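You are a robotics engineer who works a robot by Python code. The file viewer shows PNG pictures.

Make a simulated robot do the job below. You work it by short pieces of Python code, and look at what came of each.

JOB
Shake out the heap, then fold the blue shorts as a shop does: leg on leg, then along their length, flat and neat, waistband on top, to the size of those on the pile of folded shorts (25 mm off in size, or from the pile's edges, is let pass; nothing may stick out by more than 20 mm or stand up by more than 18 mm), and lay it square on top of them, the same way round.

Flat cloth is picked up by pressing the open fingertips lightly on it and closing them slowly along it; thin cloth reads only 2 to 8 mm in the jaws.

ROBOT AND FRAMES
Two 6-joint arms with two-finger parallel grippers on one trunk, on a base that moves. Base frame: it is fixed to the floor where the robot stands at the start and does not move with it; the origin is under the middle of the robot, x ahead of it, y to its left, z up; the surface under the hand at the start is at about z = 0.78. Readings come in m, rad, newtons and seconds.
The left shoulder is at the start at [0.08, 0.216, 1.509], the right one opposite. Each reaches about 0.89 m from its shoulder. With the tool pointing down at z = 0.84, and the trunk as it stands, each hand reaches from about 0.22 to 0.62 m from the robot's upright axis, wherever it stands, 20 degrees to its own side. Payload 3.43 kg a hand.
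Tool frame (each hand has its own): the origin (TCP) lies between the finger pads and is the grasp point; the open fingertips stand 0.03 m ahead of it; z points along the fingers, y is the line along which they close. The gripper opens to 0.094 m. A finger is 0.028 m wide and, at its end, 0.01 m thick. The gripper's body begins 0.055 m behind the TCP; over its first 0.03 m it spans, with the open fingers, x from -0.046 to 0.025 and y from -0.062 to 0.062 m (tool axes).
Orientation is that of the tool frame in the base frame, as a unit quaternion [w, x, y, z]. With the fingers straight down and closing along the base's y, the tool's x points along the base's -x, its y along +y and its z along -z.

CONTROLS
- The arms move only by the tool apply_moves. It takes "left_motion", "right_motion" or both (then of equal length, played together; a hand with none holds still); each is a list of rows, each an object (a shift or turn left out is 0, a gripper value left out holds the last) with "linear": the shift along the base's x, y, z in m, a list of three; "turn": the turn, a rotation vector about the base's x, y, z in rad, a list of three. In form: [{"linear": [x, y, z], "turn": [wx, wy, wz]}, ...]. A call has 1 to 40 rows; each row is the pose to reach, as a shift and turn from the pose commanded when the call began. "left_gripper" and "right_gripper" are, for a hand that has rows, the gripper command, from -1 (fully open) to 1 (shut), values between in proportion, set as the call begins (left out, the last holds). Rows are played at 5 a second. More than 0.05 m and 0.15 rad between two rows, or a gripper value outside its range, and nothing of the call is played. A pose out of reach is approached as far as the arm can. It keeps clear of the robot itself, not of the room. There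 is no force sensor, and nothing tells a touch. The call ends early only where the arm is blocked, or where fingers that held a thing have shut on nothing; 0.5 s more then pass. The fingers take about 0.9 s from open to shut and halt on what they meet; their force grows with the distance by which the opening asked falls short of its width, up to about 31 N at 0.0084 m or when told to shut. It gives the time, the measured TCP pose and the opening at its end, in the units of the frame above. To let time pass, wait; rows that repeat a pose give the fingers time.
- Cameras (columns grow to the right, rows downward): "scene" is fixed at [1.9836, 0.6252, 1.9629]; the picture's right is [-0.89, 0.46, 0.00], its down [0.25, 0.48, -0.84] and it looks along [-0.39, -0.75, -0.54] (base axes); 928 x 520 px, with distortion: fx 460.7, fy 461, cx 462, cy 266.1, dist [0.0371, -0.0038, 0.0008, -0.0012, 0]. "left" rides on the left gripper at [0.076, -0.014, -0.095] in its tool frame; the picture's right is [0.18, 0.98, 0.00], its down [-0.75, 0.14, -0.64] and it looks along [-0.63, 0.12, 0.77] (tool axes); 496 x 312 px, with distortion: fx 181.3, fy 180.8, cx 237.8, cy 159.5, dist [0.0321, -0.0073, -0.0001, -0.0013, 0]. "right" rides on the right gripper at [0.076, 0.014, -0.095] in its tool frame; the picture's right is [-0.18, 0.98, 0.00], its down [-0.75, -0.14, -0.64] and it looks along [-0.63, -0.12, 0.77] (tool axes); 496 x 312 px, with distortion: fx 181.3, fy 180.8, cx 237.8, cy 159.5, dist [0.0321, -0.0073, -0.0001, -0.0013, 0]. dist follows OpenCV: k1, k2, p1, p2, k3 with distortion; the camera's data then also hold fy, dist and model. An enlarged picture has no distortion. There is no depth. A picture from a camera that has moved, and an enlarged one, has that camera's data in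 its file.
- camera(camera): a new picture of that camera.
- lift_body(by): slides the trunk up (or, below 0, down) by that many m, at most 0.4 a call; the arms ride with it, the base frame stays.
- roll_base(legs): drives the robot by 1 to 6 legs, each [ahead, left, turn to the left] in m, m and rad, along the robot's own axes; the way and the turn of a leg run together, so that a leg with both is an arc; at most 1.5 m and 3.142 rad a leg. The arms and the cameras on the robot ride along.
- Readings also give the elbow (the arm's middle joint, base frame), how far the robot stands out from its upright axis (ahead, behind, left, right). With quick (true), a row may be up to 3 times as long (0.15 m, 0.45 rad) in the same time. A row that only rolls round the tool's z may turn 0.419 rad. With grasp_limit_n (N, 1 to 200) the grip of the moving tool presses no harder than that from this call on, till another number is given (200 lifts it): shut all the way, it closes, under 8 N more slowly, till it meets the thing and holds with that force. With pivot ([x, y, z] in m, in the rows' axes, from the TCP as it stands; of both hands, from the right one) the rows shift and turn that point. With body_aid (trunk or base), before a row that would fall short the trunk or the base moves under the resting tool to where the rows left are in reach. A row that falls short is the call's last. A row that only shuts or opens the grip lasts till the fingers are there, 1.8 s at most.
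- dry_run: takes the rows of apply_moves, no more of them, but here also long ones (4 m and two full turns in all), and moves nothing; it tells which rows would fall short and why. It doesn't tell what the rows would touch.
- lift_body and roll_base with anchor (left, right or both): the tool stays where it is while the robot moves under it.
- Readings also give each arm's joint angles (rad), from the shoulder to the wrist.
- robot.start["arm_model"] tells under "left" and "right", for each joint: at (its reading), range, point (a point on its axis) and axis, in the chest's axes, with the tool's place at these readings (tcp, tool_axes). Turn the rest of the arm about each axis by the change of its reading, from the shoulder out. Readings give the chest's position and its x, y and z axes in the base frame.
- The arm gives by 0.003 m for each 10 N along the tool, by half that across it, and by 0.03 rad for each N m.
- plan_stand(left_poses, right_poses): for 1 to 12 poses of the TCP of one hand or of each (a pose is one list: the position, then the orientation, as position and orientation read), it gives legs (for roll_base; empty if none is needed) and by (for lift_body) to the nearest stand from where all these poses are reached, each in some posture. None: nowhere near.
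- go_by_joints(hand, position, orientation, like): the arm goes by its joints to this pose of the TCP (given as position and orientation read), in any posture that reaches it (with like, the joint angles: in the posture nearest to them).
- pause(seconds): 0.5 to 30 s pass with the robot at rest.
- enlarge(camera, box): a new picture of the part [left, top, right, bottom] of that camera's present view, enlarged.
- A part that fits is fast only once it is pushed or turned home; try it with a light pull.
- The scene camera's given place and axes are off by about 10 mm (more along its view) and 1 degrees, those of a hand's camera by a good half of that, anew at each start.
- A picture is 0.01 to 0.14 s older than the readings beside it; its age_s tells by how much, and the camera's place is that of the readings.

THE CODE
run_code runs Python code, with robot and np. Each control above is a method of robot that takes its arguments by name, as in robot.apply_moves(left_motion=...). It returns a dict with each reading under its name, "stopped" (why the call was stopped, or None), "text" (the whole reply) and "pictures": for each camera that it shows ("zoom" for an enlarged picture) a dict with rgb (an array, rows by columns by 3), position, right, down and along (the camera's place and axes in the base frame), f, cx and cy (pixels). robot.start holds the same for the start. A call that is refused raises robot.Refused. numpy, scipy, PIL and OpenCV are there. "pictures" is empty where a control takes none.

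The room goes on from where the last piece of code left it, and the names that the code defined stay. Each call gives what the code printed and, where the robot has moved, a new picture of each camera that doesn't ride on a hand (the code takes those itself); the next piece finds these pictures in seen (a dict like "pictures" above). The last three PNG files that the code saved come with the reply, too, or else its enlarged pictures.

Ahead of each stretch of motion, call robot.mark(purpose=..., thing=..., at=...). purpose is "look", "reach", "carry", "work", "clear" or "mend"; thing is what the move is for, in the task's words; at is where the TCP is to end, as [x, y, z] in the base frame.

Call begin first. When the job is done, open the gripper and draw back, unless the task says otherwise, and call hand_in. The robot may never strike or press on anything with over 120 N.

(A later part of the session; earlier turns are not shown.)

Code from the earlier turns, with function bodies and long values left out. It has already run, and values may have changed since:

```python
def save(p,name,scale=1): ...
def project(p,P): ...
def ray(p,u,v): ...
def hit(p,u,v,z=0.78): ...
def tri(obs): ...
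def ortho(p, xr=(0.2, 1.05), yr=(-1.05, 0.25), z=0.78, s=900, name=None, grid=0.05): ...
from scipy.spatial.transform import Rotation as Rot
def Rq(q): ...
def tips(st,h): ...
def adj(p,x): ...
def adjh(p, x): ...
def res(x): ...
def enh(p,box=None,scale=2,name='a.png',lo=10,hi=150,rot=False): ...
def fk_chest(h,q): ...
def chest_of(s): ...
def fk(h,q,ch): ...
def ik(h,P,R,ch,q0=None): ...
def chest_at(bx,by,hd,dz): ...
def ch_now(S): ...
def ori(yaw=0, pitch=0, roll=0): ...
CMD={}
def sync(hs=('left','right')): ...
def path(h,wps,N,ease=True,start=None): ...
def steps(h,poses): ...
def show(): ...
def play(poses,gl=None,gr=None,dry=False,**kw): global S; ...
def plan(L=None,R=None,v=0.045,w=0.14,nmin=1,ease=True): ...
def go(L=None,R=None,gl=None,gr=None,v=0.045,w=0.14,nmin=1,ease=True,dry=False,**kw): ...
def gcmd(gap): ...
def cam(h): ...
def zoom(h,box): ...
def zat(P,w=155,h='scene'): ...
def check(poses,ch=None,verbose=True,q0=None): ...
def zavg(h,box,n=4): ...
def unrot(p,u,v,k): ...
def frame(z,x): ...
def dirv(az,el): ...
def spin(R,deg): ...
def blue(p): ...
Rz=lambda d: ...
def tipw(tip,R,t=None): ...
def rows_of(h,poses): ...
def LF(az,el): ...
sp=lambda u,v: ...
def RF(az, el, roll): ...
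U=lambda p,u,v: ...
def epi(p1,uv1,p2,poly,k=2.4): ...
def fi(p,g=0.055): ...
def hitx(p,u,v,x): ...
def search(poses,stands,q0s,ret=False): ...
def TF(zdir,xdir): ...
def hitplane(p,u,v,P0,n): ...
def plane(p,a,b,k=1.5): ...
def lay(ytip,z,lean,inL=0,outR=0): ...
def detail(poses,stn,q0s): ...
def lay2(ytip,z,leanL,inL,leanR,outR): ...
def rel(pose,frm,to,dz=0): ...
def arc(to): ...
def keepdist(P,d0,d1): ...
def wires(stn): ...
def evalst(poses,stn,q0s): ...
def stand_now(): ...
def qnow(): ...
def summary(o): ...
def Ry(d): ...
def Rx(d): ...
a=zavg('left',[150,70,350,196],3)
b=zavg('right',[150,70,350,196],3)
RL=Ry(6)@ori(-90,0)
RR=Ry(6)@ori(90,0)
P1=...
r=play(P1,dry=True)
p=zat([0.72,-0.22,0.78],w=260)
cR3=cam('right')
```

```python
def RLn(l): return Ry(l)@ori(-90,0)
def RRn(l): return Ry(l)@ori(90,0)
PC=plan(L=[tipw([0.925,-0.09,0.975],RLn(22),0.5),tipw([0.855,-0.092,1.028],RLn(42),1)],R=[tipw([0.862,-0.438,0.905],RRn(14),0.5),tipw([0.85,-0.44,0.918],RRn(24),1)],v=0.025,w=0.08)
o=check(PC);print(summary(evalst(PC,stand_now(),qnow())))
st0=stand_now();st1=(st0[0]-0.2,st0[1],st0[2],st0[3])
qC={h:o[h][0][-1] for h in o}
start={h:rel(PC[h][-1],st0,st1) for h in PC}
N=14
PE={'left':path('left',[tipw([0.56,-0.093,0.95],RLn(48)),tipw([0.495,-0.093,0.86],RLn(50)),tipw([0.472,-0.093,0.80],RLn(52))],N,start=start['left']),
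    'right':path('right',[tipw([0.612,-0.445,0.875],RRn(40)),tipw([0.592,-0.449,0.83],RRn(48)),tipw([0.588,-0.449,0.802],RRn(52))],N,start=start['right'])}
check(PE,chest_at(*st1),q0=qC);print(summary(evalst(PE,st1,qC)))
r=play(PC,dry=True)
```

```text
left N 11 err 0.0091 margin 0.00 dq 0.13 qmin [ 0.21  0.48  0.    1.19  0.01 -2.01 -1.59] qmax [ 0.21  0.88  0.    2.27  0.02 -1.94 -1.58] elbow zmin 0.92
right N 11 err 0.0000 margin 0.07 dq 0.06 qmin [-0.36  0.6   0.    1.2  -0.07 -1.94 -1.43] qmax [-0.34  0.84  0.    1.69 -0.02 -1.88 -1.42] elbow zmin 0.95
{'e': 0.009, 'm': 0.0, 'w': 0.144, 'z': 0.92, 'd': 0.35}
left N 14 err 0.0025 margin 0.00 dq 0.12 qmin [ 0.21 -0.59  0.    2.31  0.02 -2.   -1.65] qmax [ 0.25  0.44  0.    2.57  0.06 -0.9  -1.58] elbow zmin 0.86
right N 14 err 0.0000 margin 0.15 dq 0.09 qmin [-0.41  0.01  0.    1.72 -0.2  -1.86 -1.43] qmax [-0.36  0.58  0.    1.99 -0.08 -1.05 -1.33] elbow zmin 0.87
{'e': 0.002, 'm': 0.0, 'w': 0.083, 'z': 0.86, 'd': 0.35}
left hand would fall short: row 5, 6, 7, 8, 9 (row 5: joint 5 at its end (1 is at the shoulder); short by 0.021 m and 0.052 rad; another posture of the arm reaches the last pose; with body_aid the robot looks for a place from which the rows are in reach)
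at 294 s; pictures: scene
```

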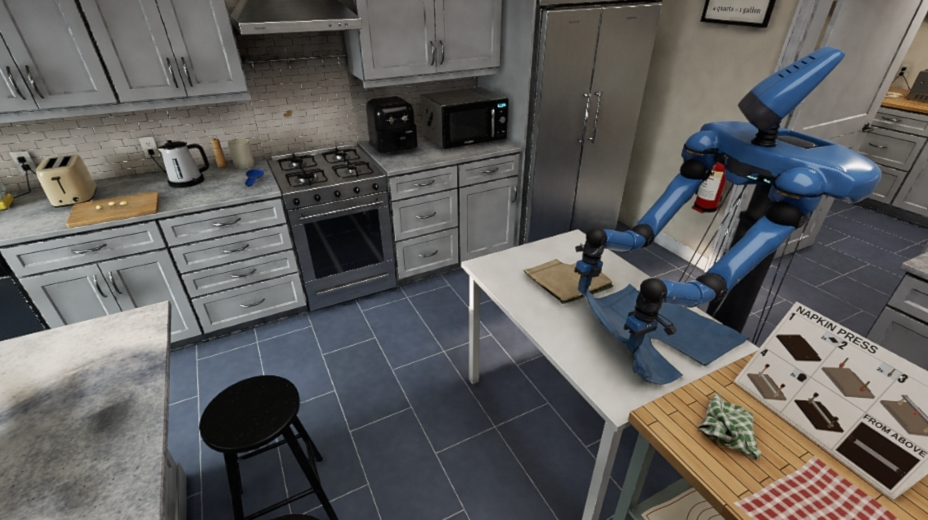

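```python
PC=plan(L=[tipw([0.95,-0.09,0.945],RLn(19),0.33),tipw([0.91,-0.091,0.99],RLn(33),0.66),tipw([0.865,-0.092,1.025],RLn(45),1)],R=[tipw([0.858,-0.438,0.905],RRn(14),0.5),tipw([0.835,-0.44,0.925],RRn(26),1)],v=0.025,w=0.08)
o=check(PC);print(summary(evalst(PC,stand_now(),qnow())))
st0=stand_now()
def stand_for(hd,mid_from,mid_to,st0):
    Rr=Rot.from_euler('z',hd-st0[2]).as_matrix()[:2,:2]
    b=np.array(mid_to)-Rr@(np.array(mid_from)-np.array(st0[:2]))
    return (b[0],b[1],hd,st0[3])
mid=(PC['left'][-1][0][:2]+PC['right'][-1][0][:2])/2
st1=stand_for(0.0,mid,mid+[-0.195,-0.003],st0);print(st1)
qC={h:o[h][0][-1] for h in o}
start={h:rel(PC[h][-1],st0,st1) for h in PC}
print({h:start[h][0]+start[h][1][:,2]*0.03 for h in start})
PE={'left':path('left',[tipw([0.555,-0.093,0.95],RLn(46)),tipw([0.495,-0.093,0.86],RLn(48)),tipw([0.472,-0.093,0.80],RLn(50))],N,start=start['left']),
    'right':path('right',[tipw([0.612,-0.445,0.875],RRn(40)),tipw([0.592,-0.449,0.83],RRn(48)),tipw([0.588,-0.449,0.802],RRn(52))],N,start=start['right'])}
check(PE,chest_at(*st1),q0=qC);print(summary(evalst(PE,st1,qC)))
r=play(PC,dry=True)
```

```text
left N 12 err 0.0000 margin 0.04 dq 0.13 qmin [ 0.21  0.45  0.    1.19  0.01 -1.97 -1.59] qmax [ 0.21  0.88  0.    2.26  0.02 -1.92 -1.58] elbow zmin 0.92
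right N 12 err 0.0000 margin 0.06 dq 0.07 qmin [-0.37  0.56  0.    1.19 -0.08 -1.95 -1.43] qmax [-0.34  0.84  0.    1.78 -0.02 -1.89 -1.42] elbow zmin 0.94
{'e': 0.0, 'm': 0.04, 'w': 0.14, 'z': 0.92, 'd': 0.35}
(np.float64(0.04444147826308131), np.float64(-0.41360723018168544), 0.0, -0.2801)
{'left': array([ 0.63762111, -0.09204901,  1.025     ]), 'right': array([ 0.67179881, -0.43966357,  0.925     ])}
left N 14 err 0.0000 margin 0.09 dq 0.09 qmin [ 0.23 -0.42  0.    2.29  0.05 -1.92 -2.15] qmax [ 0.56  0.41  0.    2.47  0.46 -1.15 -1.6 ] elbow zmin 0.86
right N 14 err 0.0000 margin 0.12 dq 0.09 qmin [-0.57 -0.04  0.    1.81 -0.48 -1.88 -1.42] qmax [-0.38  0.53  0.    2.06 -0.1  -1.17 -0.99] elbow zmin 0.86
{'e': 0.0, 'm': 0.09, 'w': 0.063, 'z': 0.86, 'd': 0.35}
every row is in reach
at 294 s; pictures: scene
```

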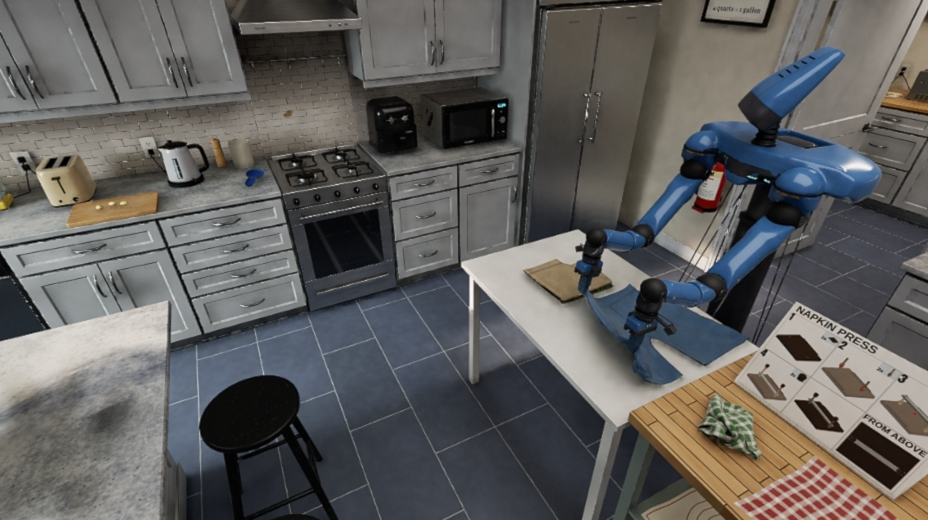

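```python
PC=plan(L=[tipw([0.95,-0.09,0.943],RLn(19),0.33),tipw([0.91,-0.091,0.987],RLn(33),0.66),tipw([0.862,-0.092,1.021],RLn(45),1)],R=[tipw([0.858,-0.438,0.905],RRn(14),0.5),tipw([0.835,-0.44,0.925],RRn(26),1)],v=0.025,w=0.08)
r=play(PC,dry=True)
if 'every row' in r['text']:
    robot.mark(purpose='work',thing='blue shorts, fold leg on leg',at=list(PC['left'][-1][0]))
    play(PC)
    p=zat([0.8,-0.2,0.88],w=220);enh(p,scale=1.3,name='s.png',lo=0,hi=190)
    c=cam('left');enh(c,scale=2.5,name='l.png',lo=0,hi=200,rot=False)
```

```text
every row is in reach
left [0.8395, -0.0919, 1.0435] err [-0.0013  0.0001  0.0013] 0.006 gap 0.0034 q [0.213, 0.435, 0.0, 2.265, 0.014, -1.913, -1.58] el [0.525, -0.097, 0.917]
right [0.8212, -0.4395, 0.9532] err [-0.0006  0.0005  0.0012] 0.008 gap 0.0071 q [-0.368, 0.567, 0.0, 1.768, -0.086, -1.89, -1.44] el [0.481, -0.485, 0.945]
t 297.2 stopped None base [0.223, -0.2996, -0.184] chest z 1.2302
at 298 s; pictures: scene, s.png, l.png
```

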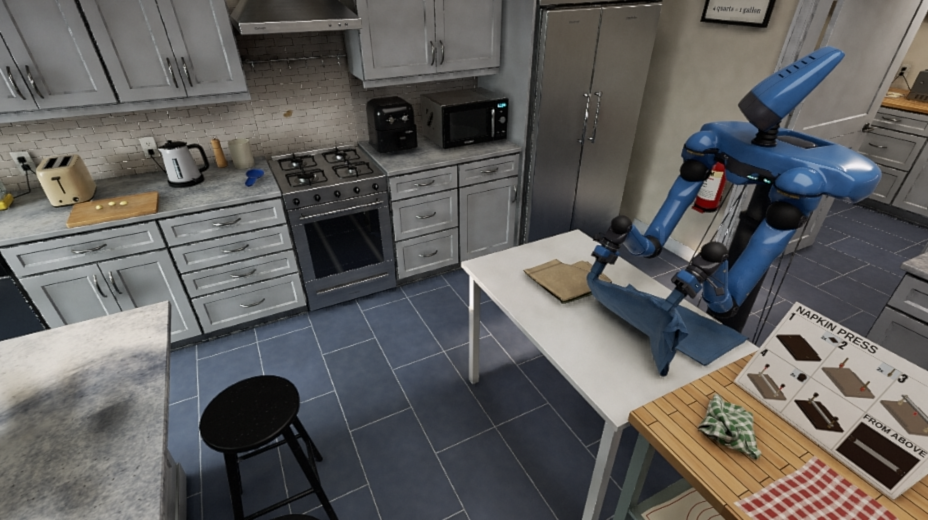

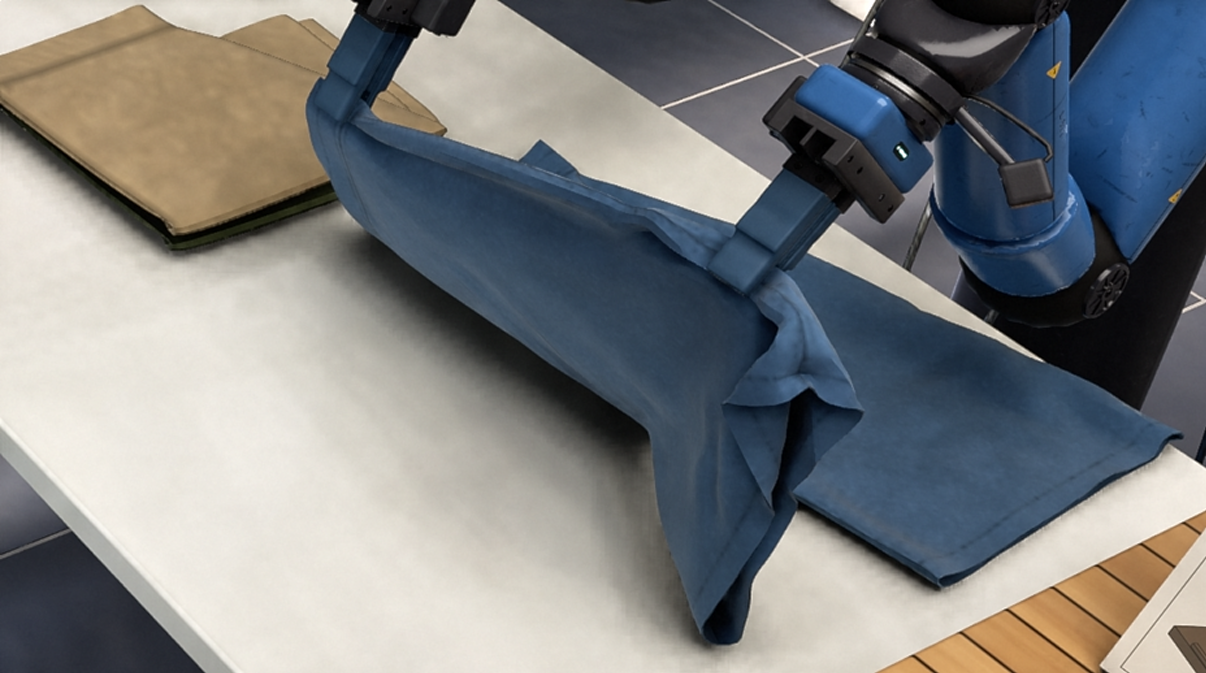

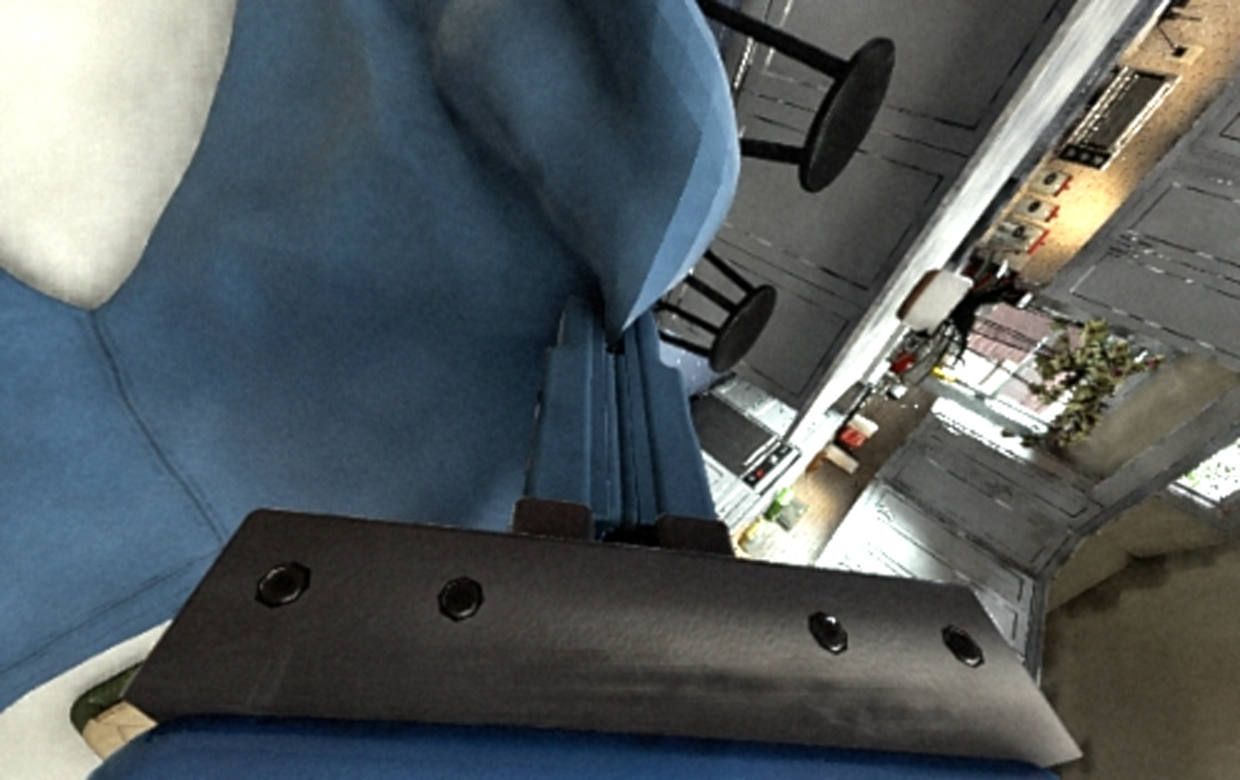

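```python
st0=stand_now()
mid=(CMD['left'][0][:2]+CMD['right'][0][:2])/2
st1=stand_for(0.0,mid,mid+[-0.18,-0.003],st0);print(st1,arc(st1[:3]))
robot.mark(purpose='work',thing='blue shorts, fold leg on leg',at=list(rel(CMD['left'],st0,st1)[0]))
S=robot.roll_base(legs=[arc(st1[:3])]);sync();show()
p=zat([0.7,-0.22,0.85],w=220);enh(p,scale=1.3,name='s.png',lo=0,hi=190)
c=cam('left');enh(c,scale=2.5,name='l.png',lo=0,hi=200,rot=False);cL4=c
c=cam('right');enh(c,scale=2.5,name='r.png',lo=0,hi=200,rot=False);cR4=c
```

```text
(np.float64(0.05941615782157883), np.float64(-0.41333278492348347), 0.0, -0.2801) [-0.15265864078570687, -0.1284614390998106, 0.184]
left [0.6289, -0.0975, 1.0428] err [0. 0. 0.] 0.0 gap 0.0034 q [0.211, 0.435, 0.0, 2.264, 0.014, -1.913, -1.581] el [0.32, -0.16, 0.917]
right [0.674, -0.4425, 0.9528] err [0. 0. 0.] 0.0 gap 0.0071 q [-0.368, 0.569, 0.0, 1.766, -0.086, -1.89, -1.44] el [0.347, -0.549, 0.945]
t 300.0 stopped None base [0.0577, -0.4166, -0.005] chest z 1.2302
at 301 s; pictures: scene, s.png, l.png, r.png
```

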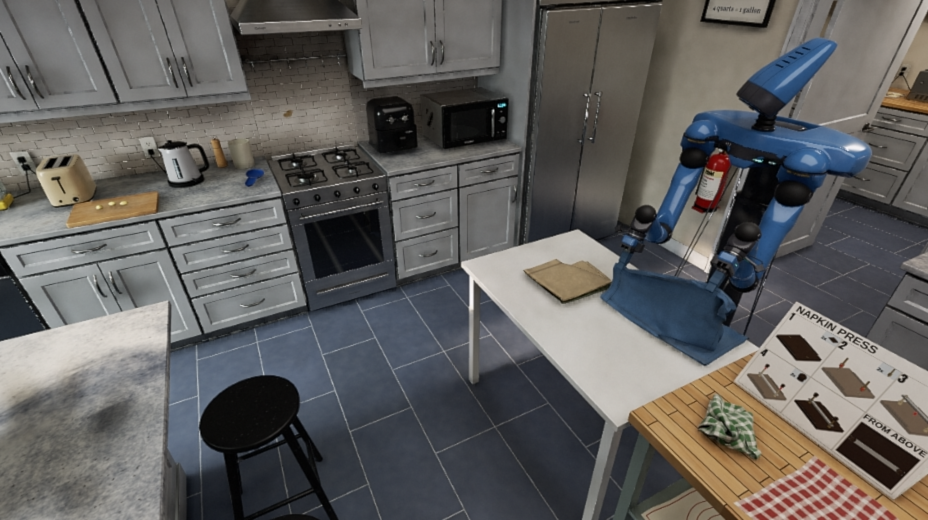

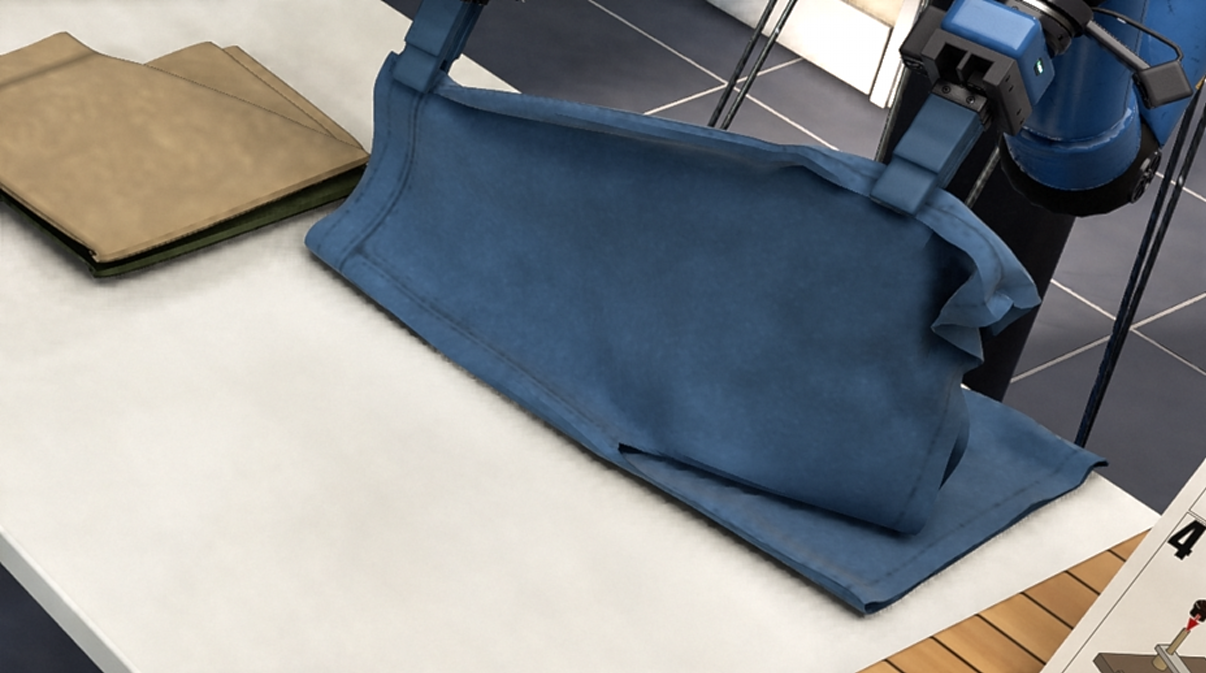

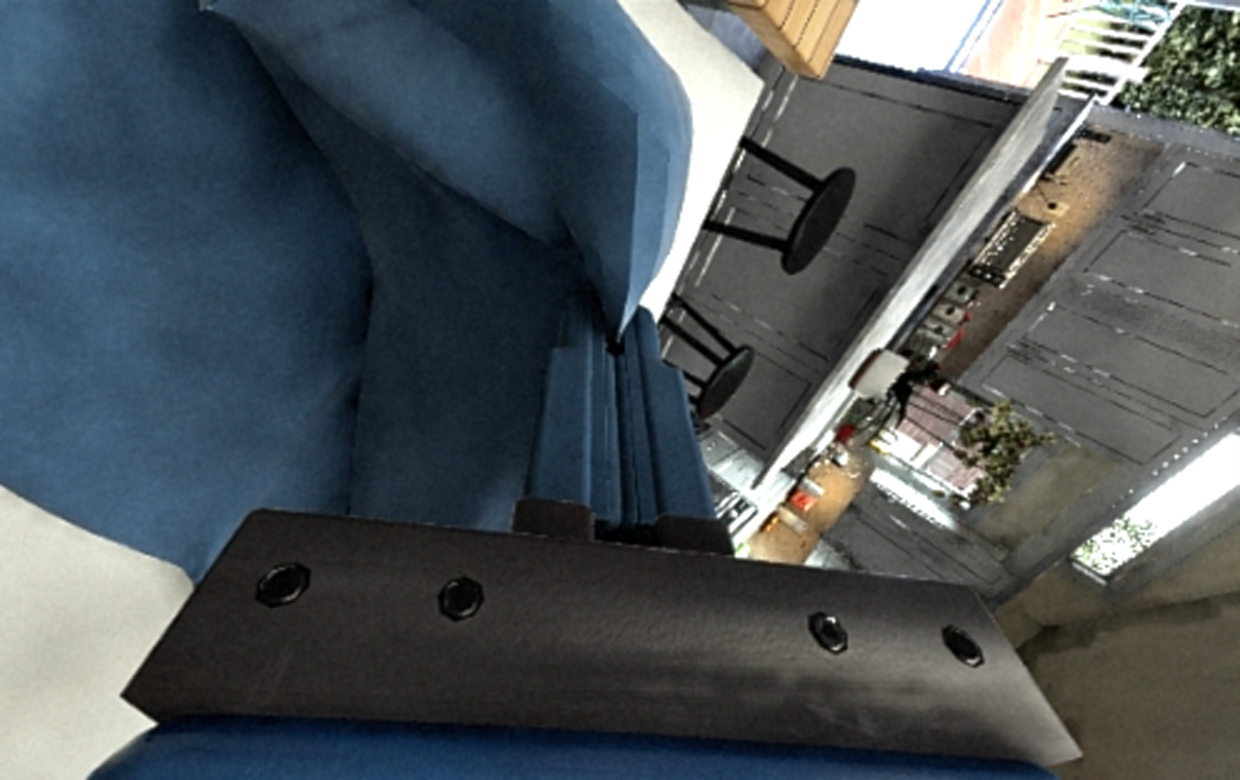

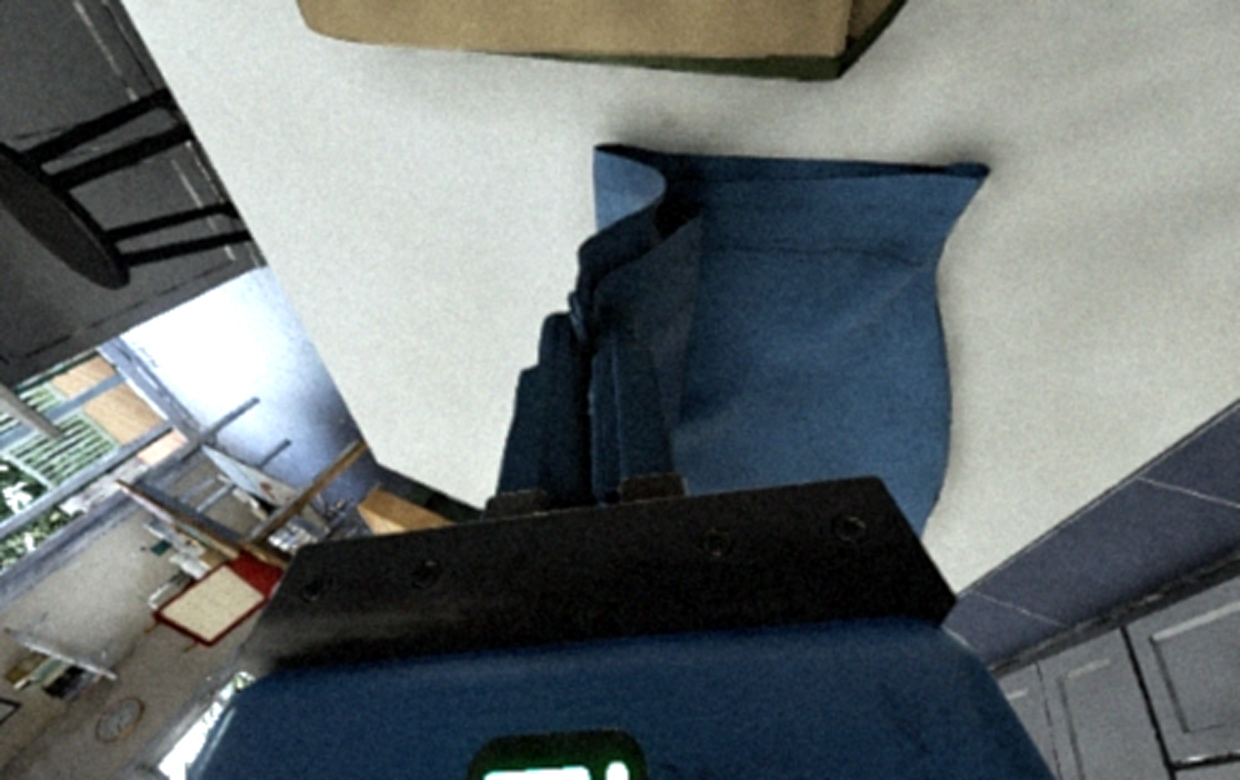

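```python
for nm,(u,v) in dict(topcorner=(918,535),lowcorner=(868,610),crotch=(620,448),waistfold=(306,243),nearhem=(1106,464)).items():
    print(nm,[np.round(hit(p,u/1.3,v/1.3,z),3).tolist() for z in(0.785,0.80,0.82,0.84)])
print('near waist corner',[np.round(hit(cR4,989/2.5,170/2.5,z),3) for z in(0.785,0.795,0.805)])
print('waist fold',[np.round(hit(cR4,596/2.5,148/2.5,z),3) for z in(0.785,0.795,0.805)])
p5=zat([0.68,-0.06,0.82],w=110);enh(p5,scale=1.3,name='s.png',lo=0,hi=150)
```

```text
topcorner [[0.609, -0.027, 0.785], [0.627, -0.019, 0.8], [0.65, -0.008, 0.82], [0.673, 0.004, 0.84]]
lowcorner [[0.696, 0.003, 0.785], [0.713, 0.011, 0.8], [0.735, 0.022, 0.82], [0.757, 0.032, 0.84]]
crotch [[0.714, -0.182, 0.785], [0.73, -0.171, 0.8], [0.752, -0.157, 0.82], [0.774, -0.144, 0.84]]
waistfold [[0.742, -0.462, 0.785], [0.757, -0.448, 0.8], [0.778, -0.43, 0.82], [0.8, -0.411, 0.84]]
nearhem [[0.437, -0.012, 0.785], [0.457, -0.004, 0.8], [0.483, 0.007, 0.82], [0.509, 0.018, 0.84]]
near waist corner [array([ 0.577, -0.461,  0.785]), array([ 0.579, -0.464,  0.795]), array([ 0.582, -0.466,  0.805])]
waist fold [array([ 0.753, -0.452,  0.785]), array([ 0.748, -0.455,  0.795]), array([ 0.743, -0.458,  0.805])]
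at 301 s; pictures: s.png
```

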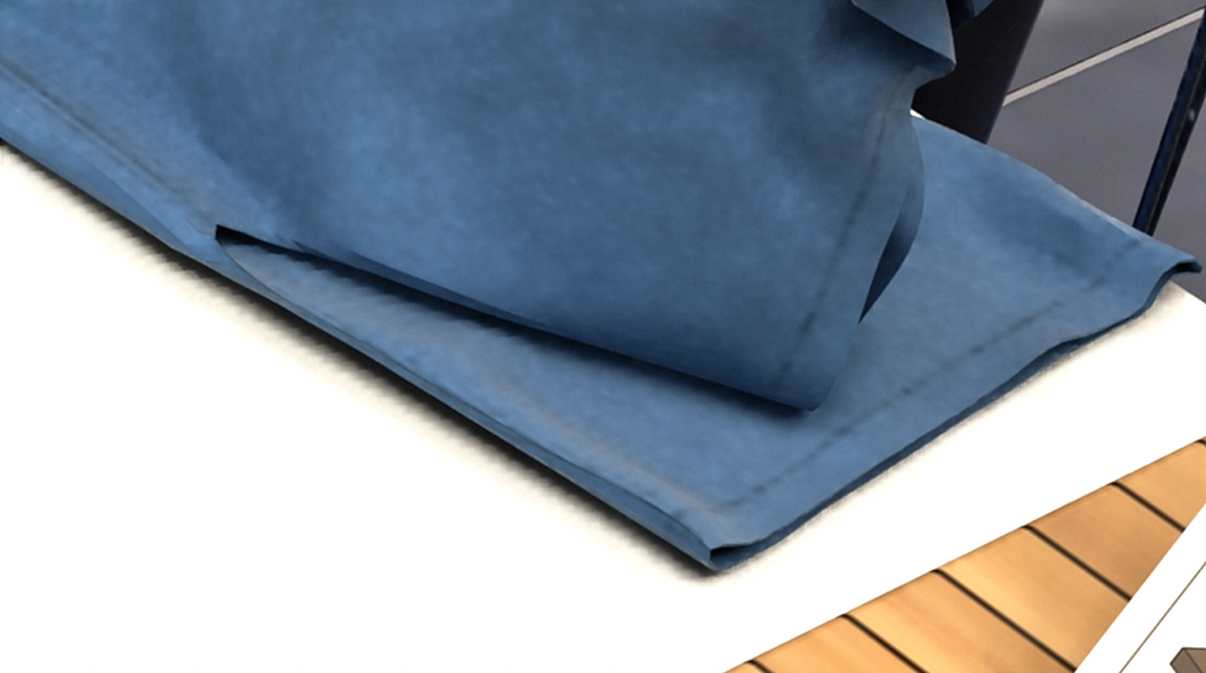

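```python
PE=plan(L=[tipw([0.70,-0.097,1.034],RLn(46),0.3),tipw([0.742,-0.098,1.034],RLn(44),0.62),tipw([0.712,-0.100,1.000],RLn(44),1)],
        R=[tipw([0.71,-0.442,0.942],RRn(27),0.3),tipw([0.735,-0.442,0.948],RRn(28),0.62),tipw([0.715,-0.443,0.928],RRn(30),1)],v=0.02,w=0.08)
check(PE)
print([round(float(np.linalg.norm((a[0]+a[1][:,2]*.03)-(b[0]+b[1][:,2]*.03))),3) for a,b in zip(PE['left'],PE['right'])])
r=play(PE,dry=True)
if 'every row' in r['text']:
    robot.mark(purpose='work',thing='blue shorts, fold leg on leg',at=list(PE['left'][-1][0]))
    play(PE)
    p=zat([0.7,-0.22,0.85],w=220);enh(p,scale=1.3,name='s.png',lo=0,hi=190)
    p5=zat([0.68,-0.06,0.84],w=110);enh(p5,scale=1.3,name='f.png',lo=0,hi=150)
```

```text
left N 11 err 0.0000 margin 0.10 dq 0.08 qmin [ 0.23  0.46  0.    1.92  0.05 -1.91 -1.71] qmax [ 0.26  0.63  0.    2.23  0.19 -1.77 -1.6 ] elbow zmin 0.92
right N 11 err 0.0000 margin 0.11 dq 0.05 qmin [-0.4   0.59  0.    1.6  -0.2  -1.89 -1.41] qmax [-0.38  0.69  0.    1.75 -0.11 -1.8  -1.27] elbow zmin 0.95
[0.361, 0.359, 0.358, 0.357, 0.356, 0.355, 0.354, 0.353, 0.352, 0.351, 0.35]
every row is in reach
left [0.6909, -0.1, 1.0223] err [-0.0003  0.      0.0007] 0.005 gap 0.0034 q [0.239, 0.506, 0.0, 2.021, 0.166, -1.766, -1.71] el [0.34, -0.15, 0.931]
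right [0.6998, -0.4429, 0.9543] err [-0.0002  0.0001  0.0003] 0.006 gap 0.0071 q [-0.389, 0.597, 0.0, 1.689, -0.197, -1.796, -1.278] el [0.353, -0.541, 0.952]
t 303.7 stopped None base [0.0578, -0.4165, -0.005] chest z 1.2302
at 305 s; pictures: scene, s.png, f.png
```

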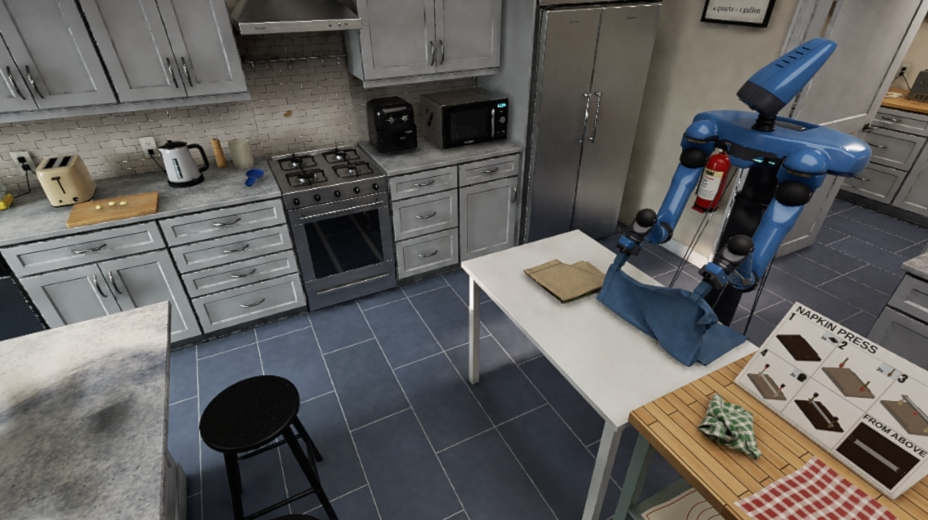

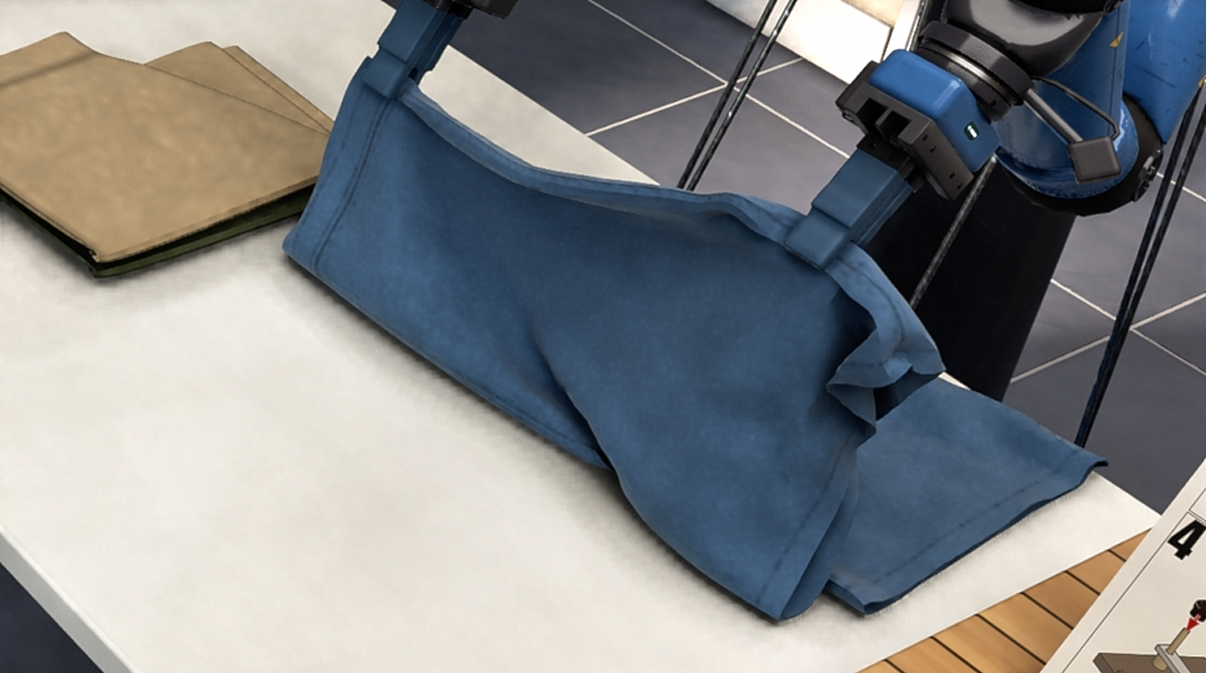

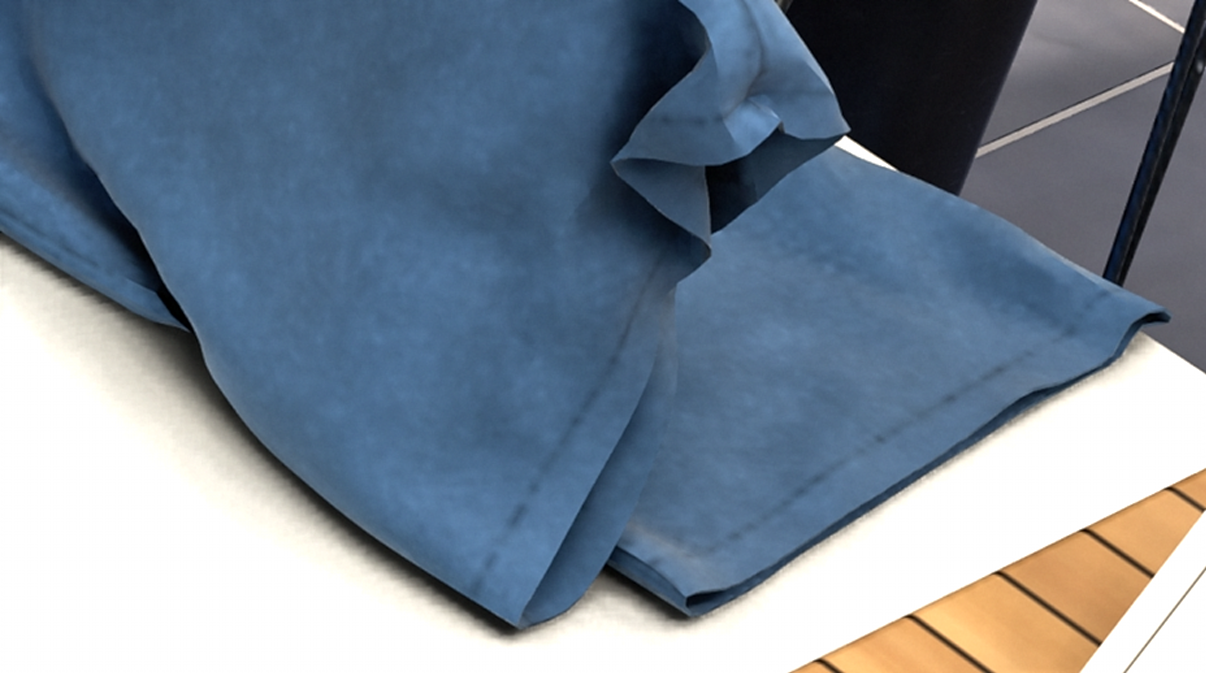

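```python
PE=plan(L=[tipw([0.63,-0.103,0.965],RLn(45),0.33),tipw([0.535,-0.107,0.90],RLn(47),0.7),tipw([0.478,-0.11,0.83],RLn(50),1)],
        R=[tipw([0.675,-0.444,0.908],RRn(36),0.33),tipw([0.628,-0.445,0.87],RRn(45),0.7),tipw([0.603,-0.446,0.828],RRn(52),1)],v=0.028,w=0.08)
check(PE)
print([round(float(np.linalg.norm((a[0]+a[1][:,2]*.03)-(b[0]+b[1][:,2]*.03))),3) for a,b in zip(PE['left'],PE['right'])])
r=play(PE,dry=True)
if 'every row' in r['text']:
    robot.mark(purpose='work',thing='blue shorts, fold leg on leg',at=list(PE['left'][-1][0]))
    play(PE)
    p=zat([0.62,-0.22,0.8],w=200);enh(p,scale=1.3,name='s.png',lo=0,hi=190)
    c=cam('left');enh(c,scale=2.5,name='l.png',lo=0,hi=200,rot=False);cL4=c
    c=cam('right');enh(c,scale=2.5,name='r.png',lo=0,hi=200,rot=False);cR4=c
```

```text
left N 15 err 0.0000 margin 0.08 dq 0.09 qmin [ 0.25 -0.44  0.    2.05  0.18 -1.79 -2.08] qmax [ 0.53  0.48  0.    2.48  0.42 -1.22 -1.71] elbow zmin 0.86
right N 15 err 0.0000 margin 0.22 dq 0.06 qmin [-0.59 -0.    0.    1.72 -0.48 -1.79 -1.27] qmax [-0.4   0.58  0.    2.05 -0.2  -1.25 -1.02] elbow zmin 0.87
[0.35, 0.35, 0.349, 0.349, 0.349, 0.349, 0.349, 0.35, 0.351, 0.352, 0.353, 0.355, 0.356, 0.357, 0.359]
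left hand would fall short: row 13, 14, 15 (row 13: the arm would meet the robot's body; short by 0.005 m and 0.0 rad; no clear posture reaches the last pose from here; it does with the base 0.0 m ahead and 0.1 to the left; it does with the tool turned by [0.0, 0.262, 0.0] rad about the base axes; with body_aid the robot looks for a place from which the rows are in reach)
at 305 s; pictures: scene
```

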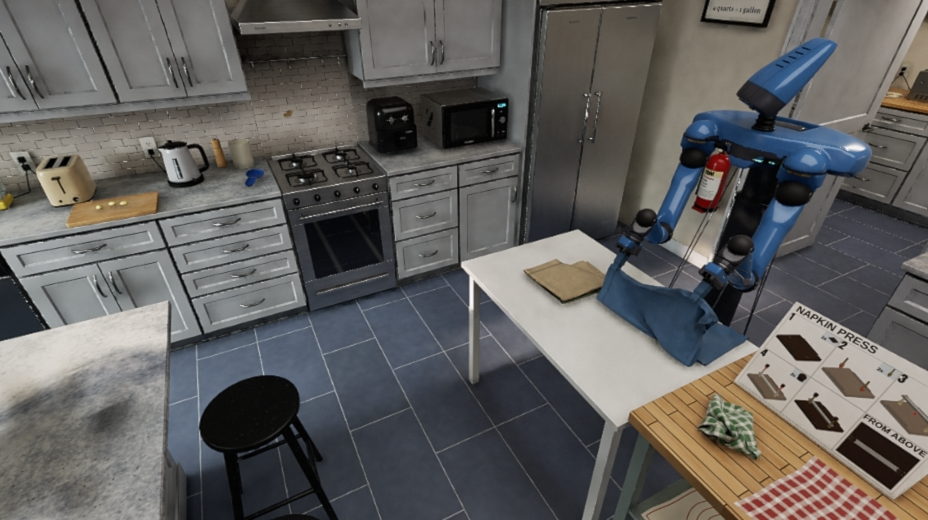

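```python
for ln,sx in((45,8),(42,10),(38,10),(34,8)):
    Le=[tipw([0.63,-0.103,0.965],RLn(44),0.33),tipw([0.535,-0.107,0.90],Rx(sx*0.6)@RLn((44+ln)/2),0.7),tipw([0.478,-0.11,0.83],Rx(sx)@RLn(ln),1)]
    Re=[tipw([0.675,-0.444,0.908],RRn(36),0.33),tipw([0.628,-0.445,0.87],RRn(45),0.7),tipw([0.603,-0.446,0.828],RRn(52),1)]
    PT=plan(L=Le+[tipw([0.466,-0.11,0.80],Rx(sx)@RLn(ln),1.15),tipw([0.44,-0.11,0.82],Rx(sx)@RLn(ln),1.3)],v=0.028,w=0.08)
    print(ln,sx);r=play(PT,dry=True)
```

```text
45 8
left hand would fall short: row 15, 16, 17, 18, 19 (row 15: the arm would meet the robot's body; short by 0.019 m and 0.0 rad; no clear posture reaches the last pose from here; it does with the base 0.0 m ahead and 0.1 to the left; it does with the tool turned by [0.0, 0.262, 0.035] rad about the base axes; with body_aid the robot looks for a place from which the rows are in reach)
42 10
left hand would fall short: row 17, 18, 19 (row 17: the arm would meet the robot's body; short by 0.006 m and 0.0 rad; no clear posture reaches the last pose from here; it does with the base 0.0 m ahead and 0.1 to the left; it does with the tool turned by [0.0, 0.262, 0.052] rad about the base axes; with body_aid the robot looks for a place from which the rows are in reach)
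38 10
left hand would fall short: row 19 (row 19: the arm would meet the robot's body; short by 0.007 m and 0.0 rad; the last pose is in reach with the trunk moved by 0.25 m; with body_aid the robot looks for a place from which the rows are in reach)
34 8
every row is in reach
at 305 s; pictures: scene
```

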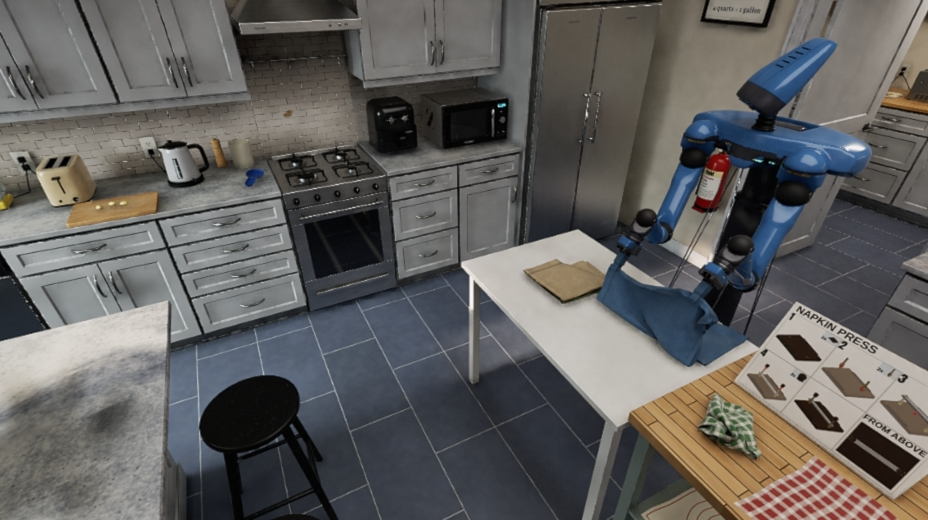

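```python
robot.mark(purpose='work',thing='blue shorts, fold leg on leg',at=[0.455,-0.113,0.85])
S=robot.roll_base(legs=[[-0.06,0,0]]);sync();show()
ln,sx=48,8
Le=[tipw([0.60,-0.104,0.96],Rx(2)@RLn(45),0.25),tipw([0.53,-0.107,0.895],Rx(5)@RLn(46),0.65),tipw([0.478,-0.11,0.83],Rx(sx)@RLn(ln),1)]
Re=[tipw([0.645,-0.444,0.90],RRn(36),0.25),tipw([0.622,-0.445,0.865],RRn(45),0.65),tipw([0.603,-0.446,0.828],RRn(52),1)]
PE=plan(L=Le,R=Re,v=0.028,w=0.08)
print([round(float(np.linalg.norm((a[0]+a[1][:,2]*.03)-(b[0]+b[1][:,2]*.03))),3) for a,b in zip(PE['left'],PE['right'])])
r=play(PE,dry=True)
if 'every row' in r['text']:
    play(PE)
p=zat([0.62,-0.22,0.8],w=200);enh(p,scale=1.3,name='s.png',lo=0,hi=190)
c=cam('left');enh(c,scale=2.5,name='l.png',lo=0,hi=200,rot=False);cL4=c
c=cam('right');enh(c,scale=2.5,name='r.png',lo=0,hi=200,rot=False);cR4=c
```

```text
left [0.63, -0.0999, 1.0217] err [0. 0. 0.] 0.0 gap 0.0034 q [0.239, 0.506, 0.0, 2.019, 0.166, -1.766, -1.71] el [0.279, -0.15, 0.931]
right [0.6386, -0.4428, 0.9543] err [0. 0. 0.] 0.0 gap 0.0071 q [-0.389, 0.593, 0.0, 1.696, -0.195, -1.791, -1.276] el [0.291, -0.542, 0.951]
t 306.3 stopped None base [-0.0005, -0.4132, -0.004] chest z 1.2302
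[0.349, 0.349, 0.348, 0.348, 0.349, 0.35, 0.352, 0.354, 0.356, 0.357, 0.359]
every row is in reach
left [0.4555, -0.1125, 0.8506] err [-0.0002  0.0003  0.0007] 0.001 gap 0.0034 q [0.29, -0.276, 0.0, 2.33, 0.129, -1.216, -1.911] el [0.017, -0.216, 0.872]
right [0.5796, -0.446, 0.8468] err [0.0002 0.     0.0003] 0.004 gap 0.0071 q [-0.494, 0.131, 0.0, 1.866, -0.41, -1.185, -1.093] el [0.15, -0.59, 0.876]
t 310.1 stopped None base [0.0, -0.4132, -0.004] chest z 1.2302
at 310 s; pictures: scene, s.png, l.png, r.png
```

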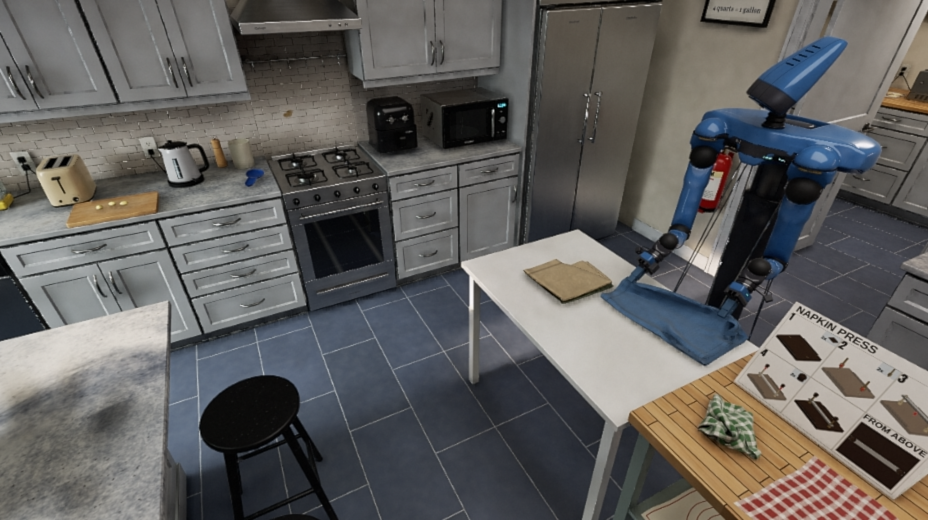

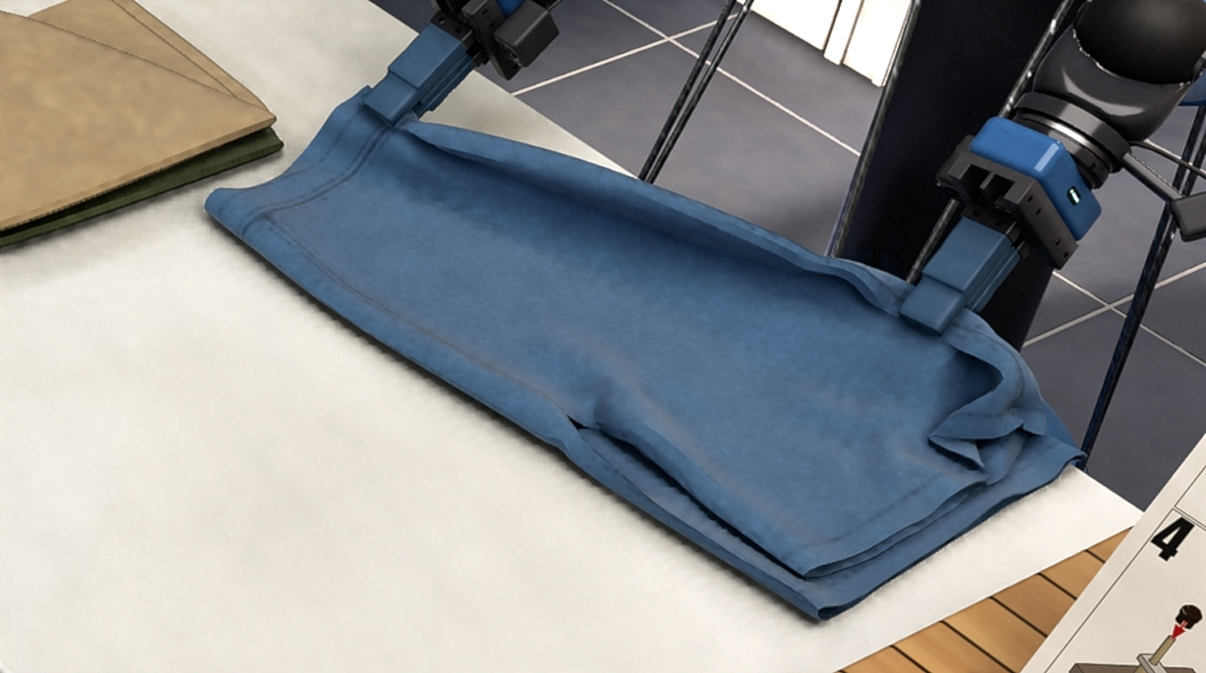

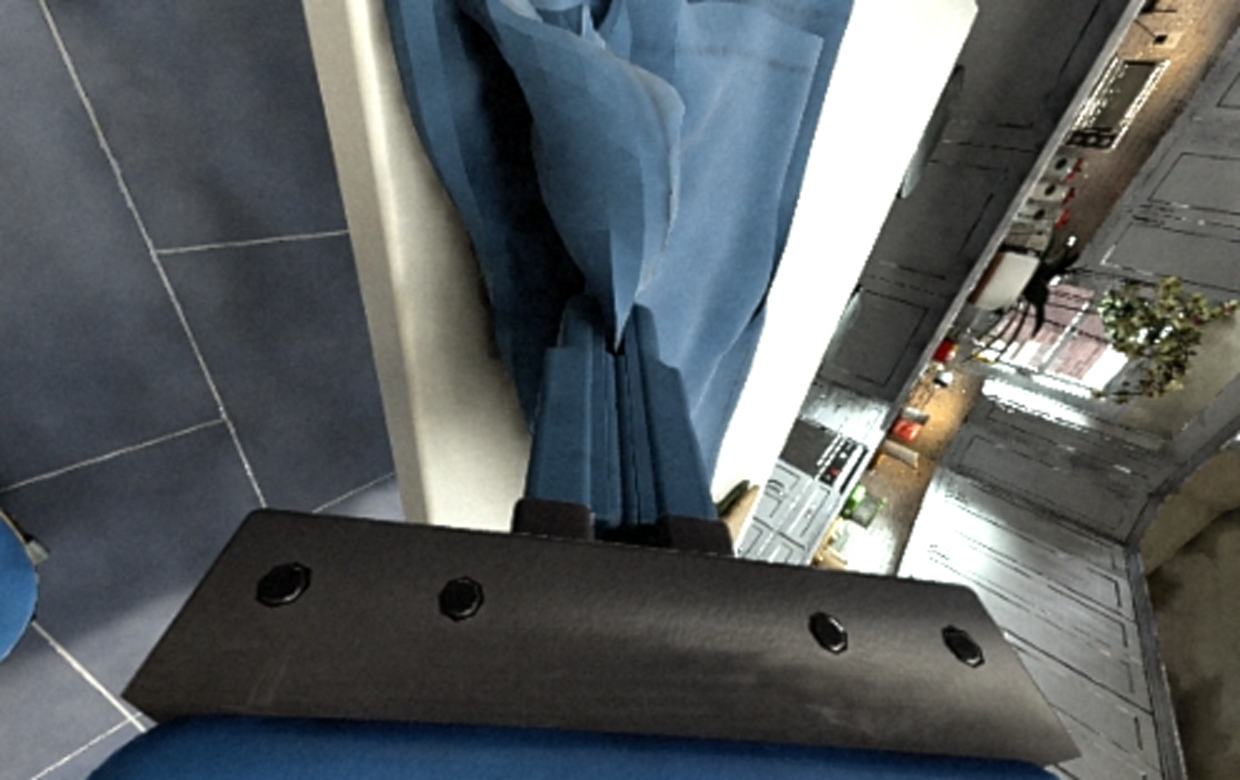

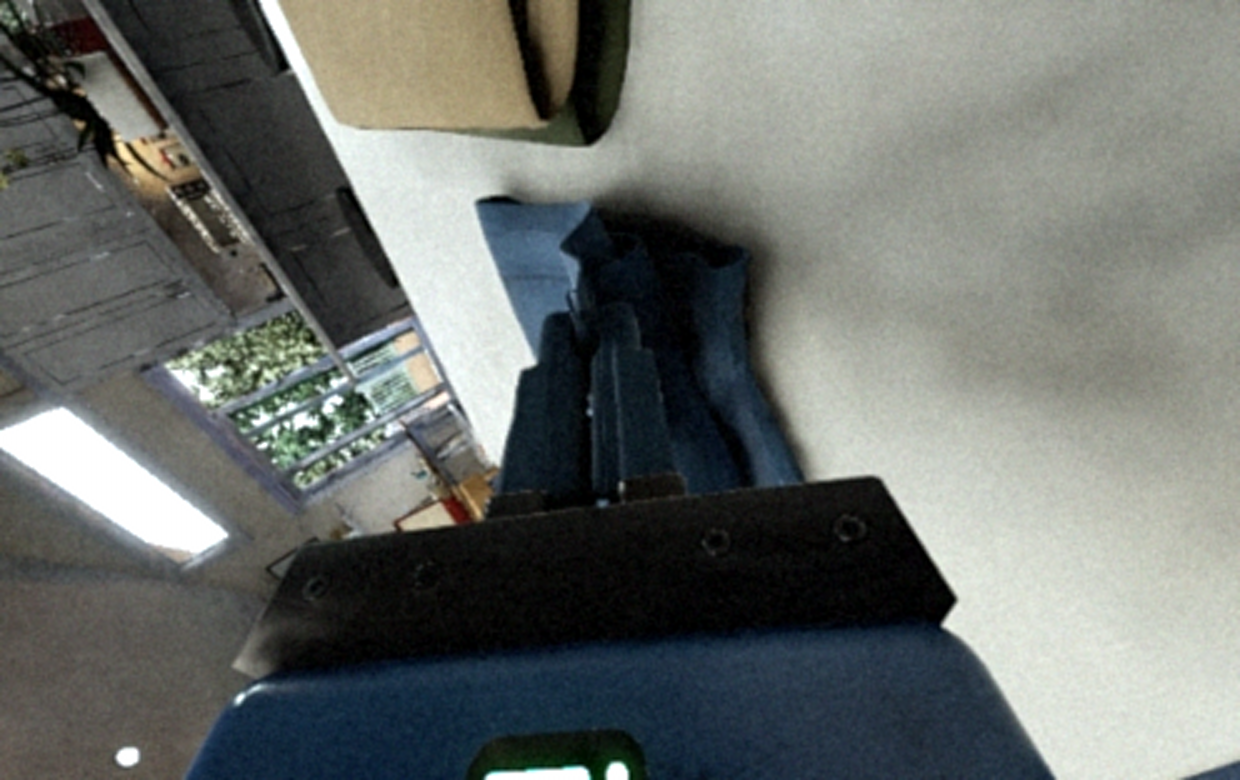

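```python
for uv in((388,5),(420,135),(470,230),(492,310),(500,365),(527,430)):
    print(uv,[np.round(hit(cL4,uv[0]/2.5,uv[1]/2.5,z),3).tolist() for z in(0.783,0.79)])
print('right')
for uv in((748,250),(745,320),(765,400),(803,480),(477,202)):
    print(uv,[np.round(hit(cR4,uv[0]/2.5,uv[1]/2.5,z),3).tolist() for z in(0.783,0.79,0.797)])
ortho(p,xr=(0.4,0.85),yr=(-0.52,0.06),z=0.79,s=2000,name='o.png',grid=0.025)
b=zavg('right',[170,60,330,161],5);enh(b,scale=2.5,name='r.png',lo=0,hi=90)
p5=zat([0.52,-0.05,0.81],w=80);enh(p5,scale=1.3,name='f.png',lo=0,hi=150)
```

```text
(388, 5) [[0.45, -0.034, 0.783], [0.446, -0.034, 0.79]]
(420, 135) [[0.454, -0.06, 0.783], [0.45, -0.059, 0.79]]
(470, 230) [[0.468, -0.087, 0.783], [0.463, -0.085, 0.79]]
(492, 310) [[0.475, -0.117, 0.783], [0.47, -0.113, 0.79]]
(500, 365) [[0.478, -0.142, 0.783], [0.472, -0.137, 0.79]]
(527, 430) [[0.492, -0.185, 0.783], [0.486, -0.177, 0.79]]
right
(748, 250) [[0.581, -0.461, 0.783], [0.575, -0.465, 0.79], [0.57, -0.469, 0.797]]
(745, 320) [[0.581, -0.437, 0.783], [0.575, -0.442, 0.79], [0.57, -0.447, 0.797]]
(765, 400) [[0.571, -0.406, 0.783], [0.566, -0.413, 0.79], [0.562, -0.421, 0.797]]
(803, 480) [[0.552, -0.376, 0.783], [0.549, -0.385, 0.79], [0.545, -0.394, 0.797]]
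(477, 202) [[0.778, -0.451, 0.783], [0.76, -0.455, 0.79], [0.742, -0.46, 0.797]]
at 310 s; pictures: o.png, r.png, f.png
```

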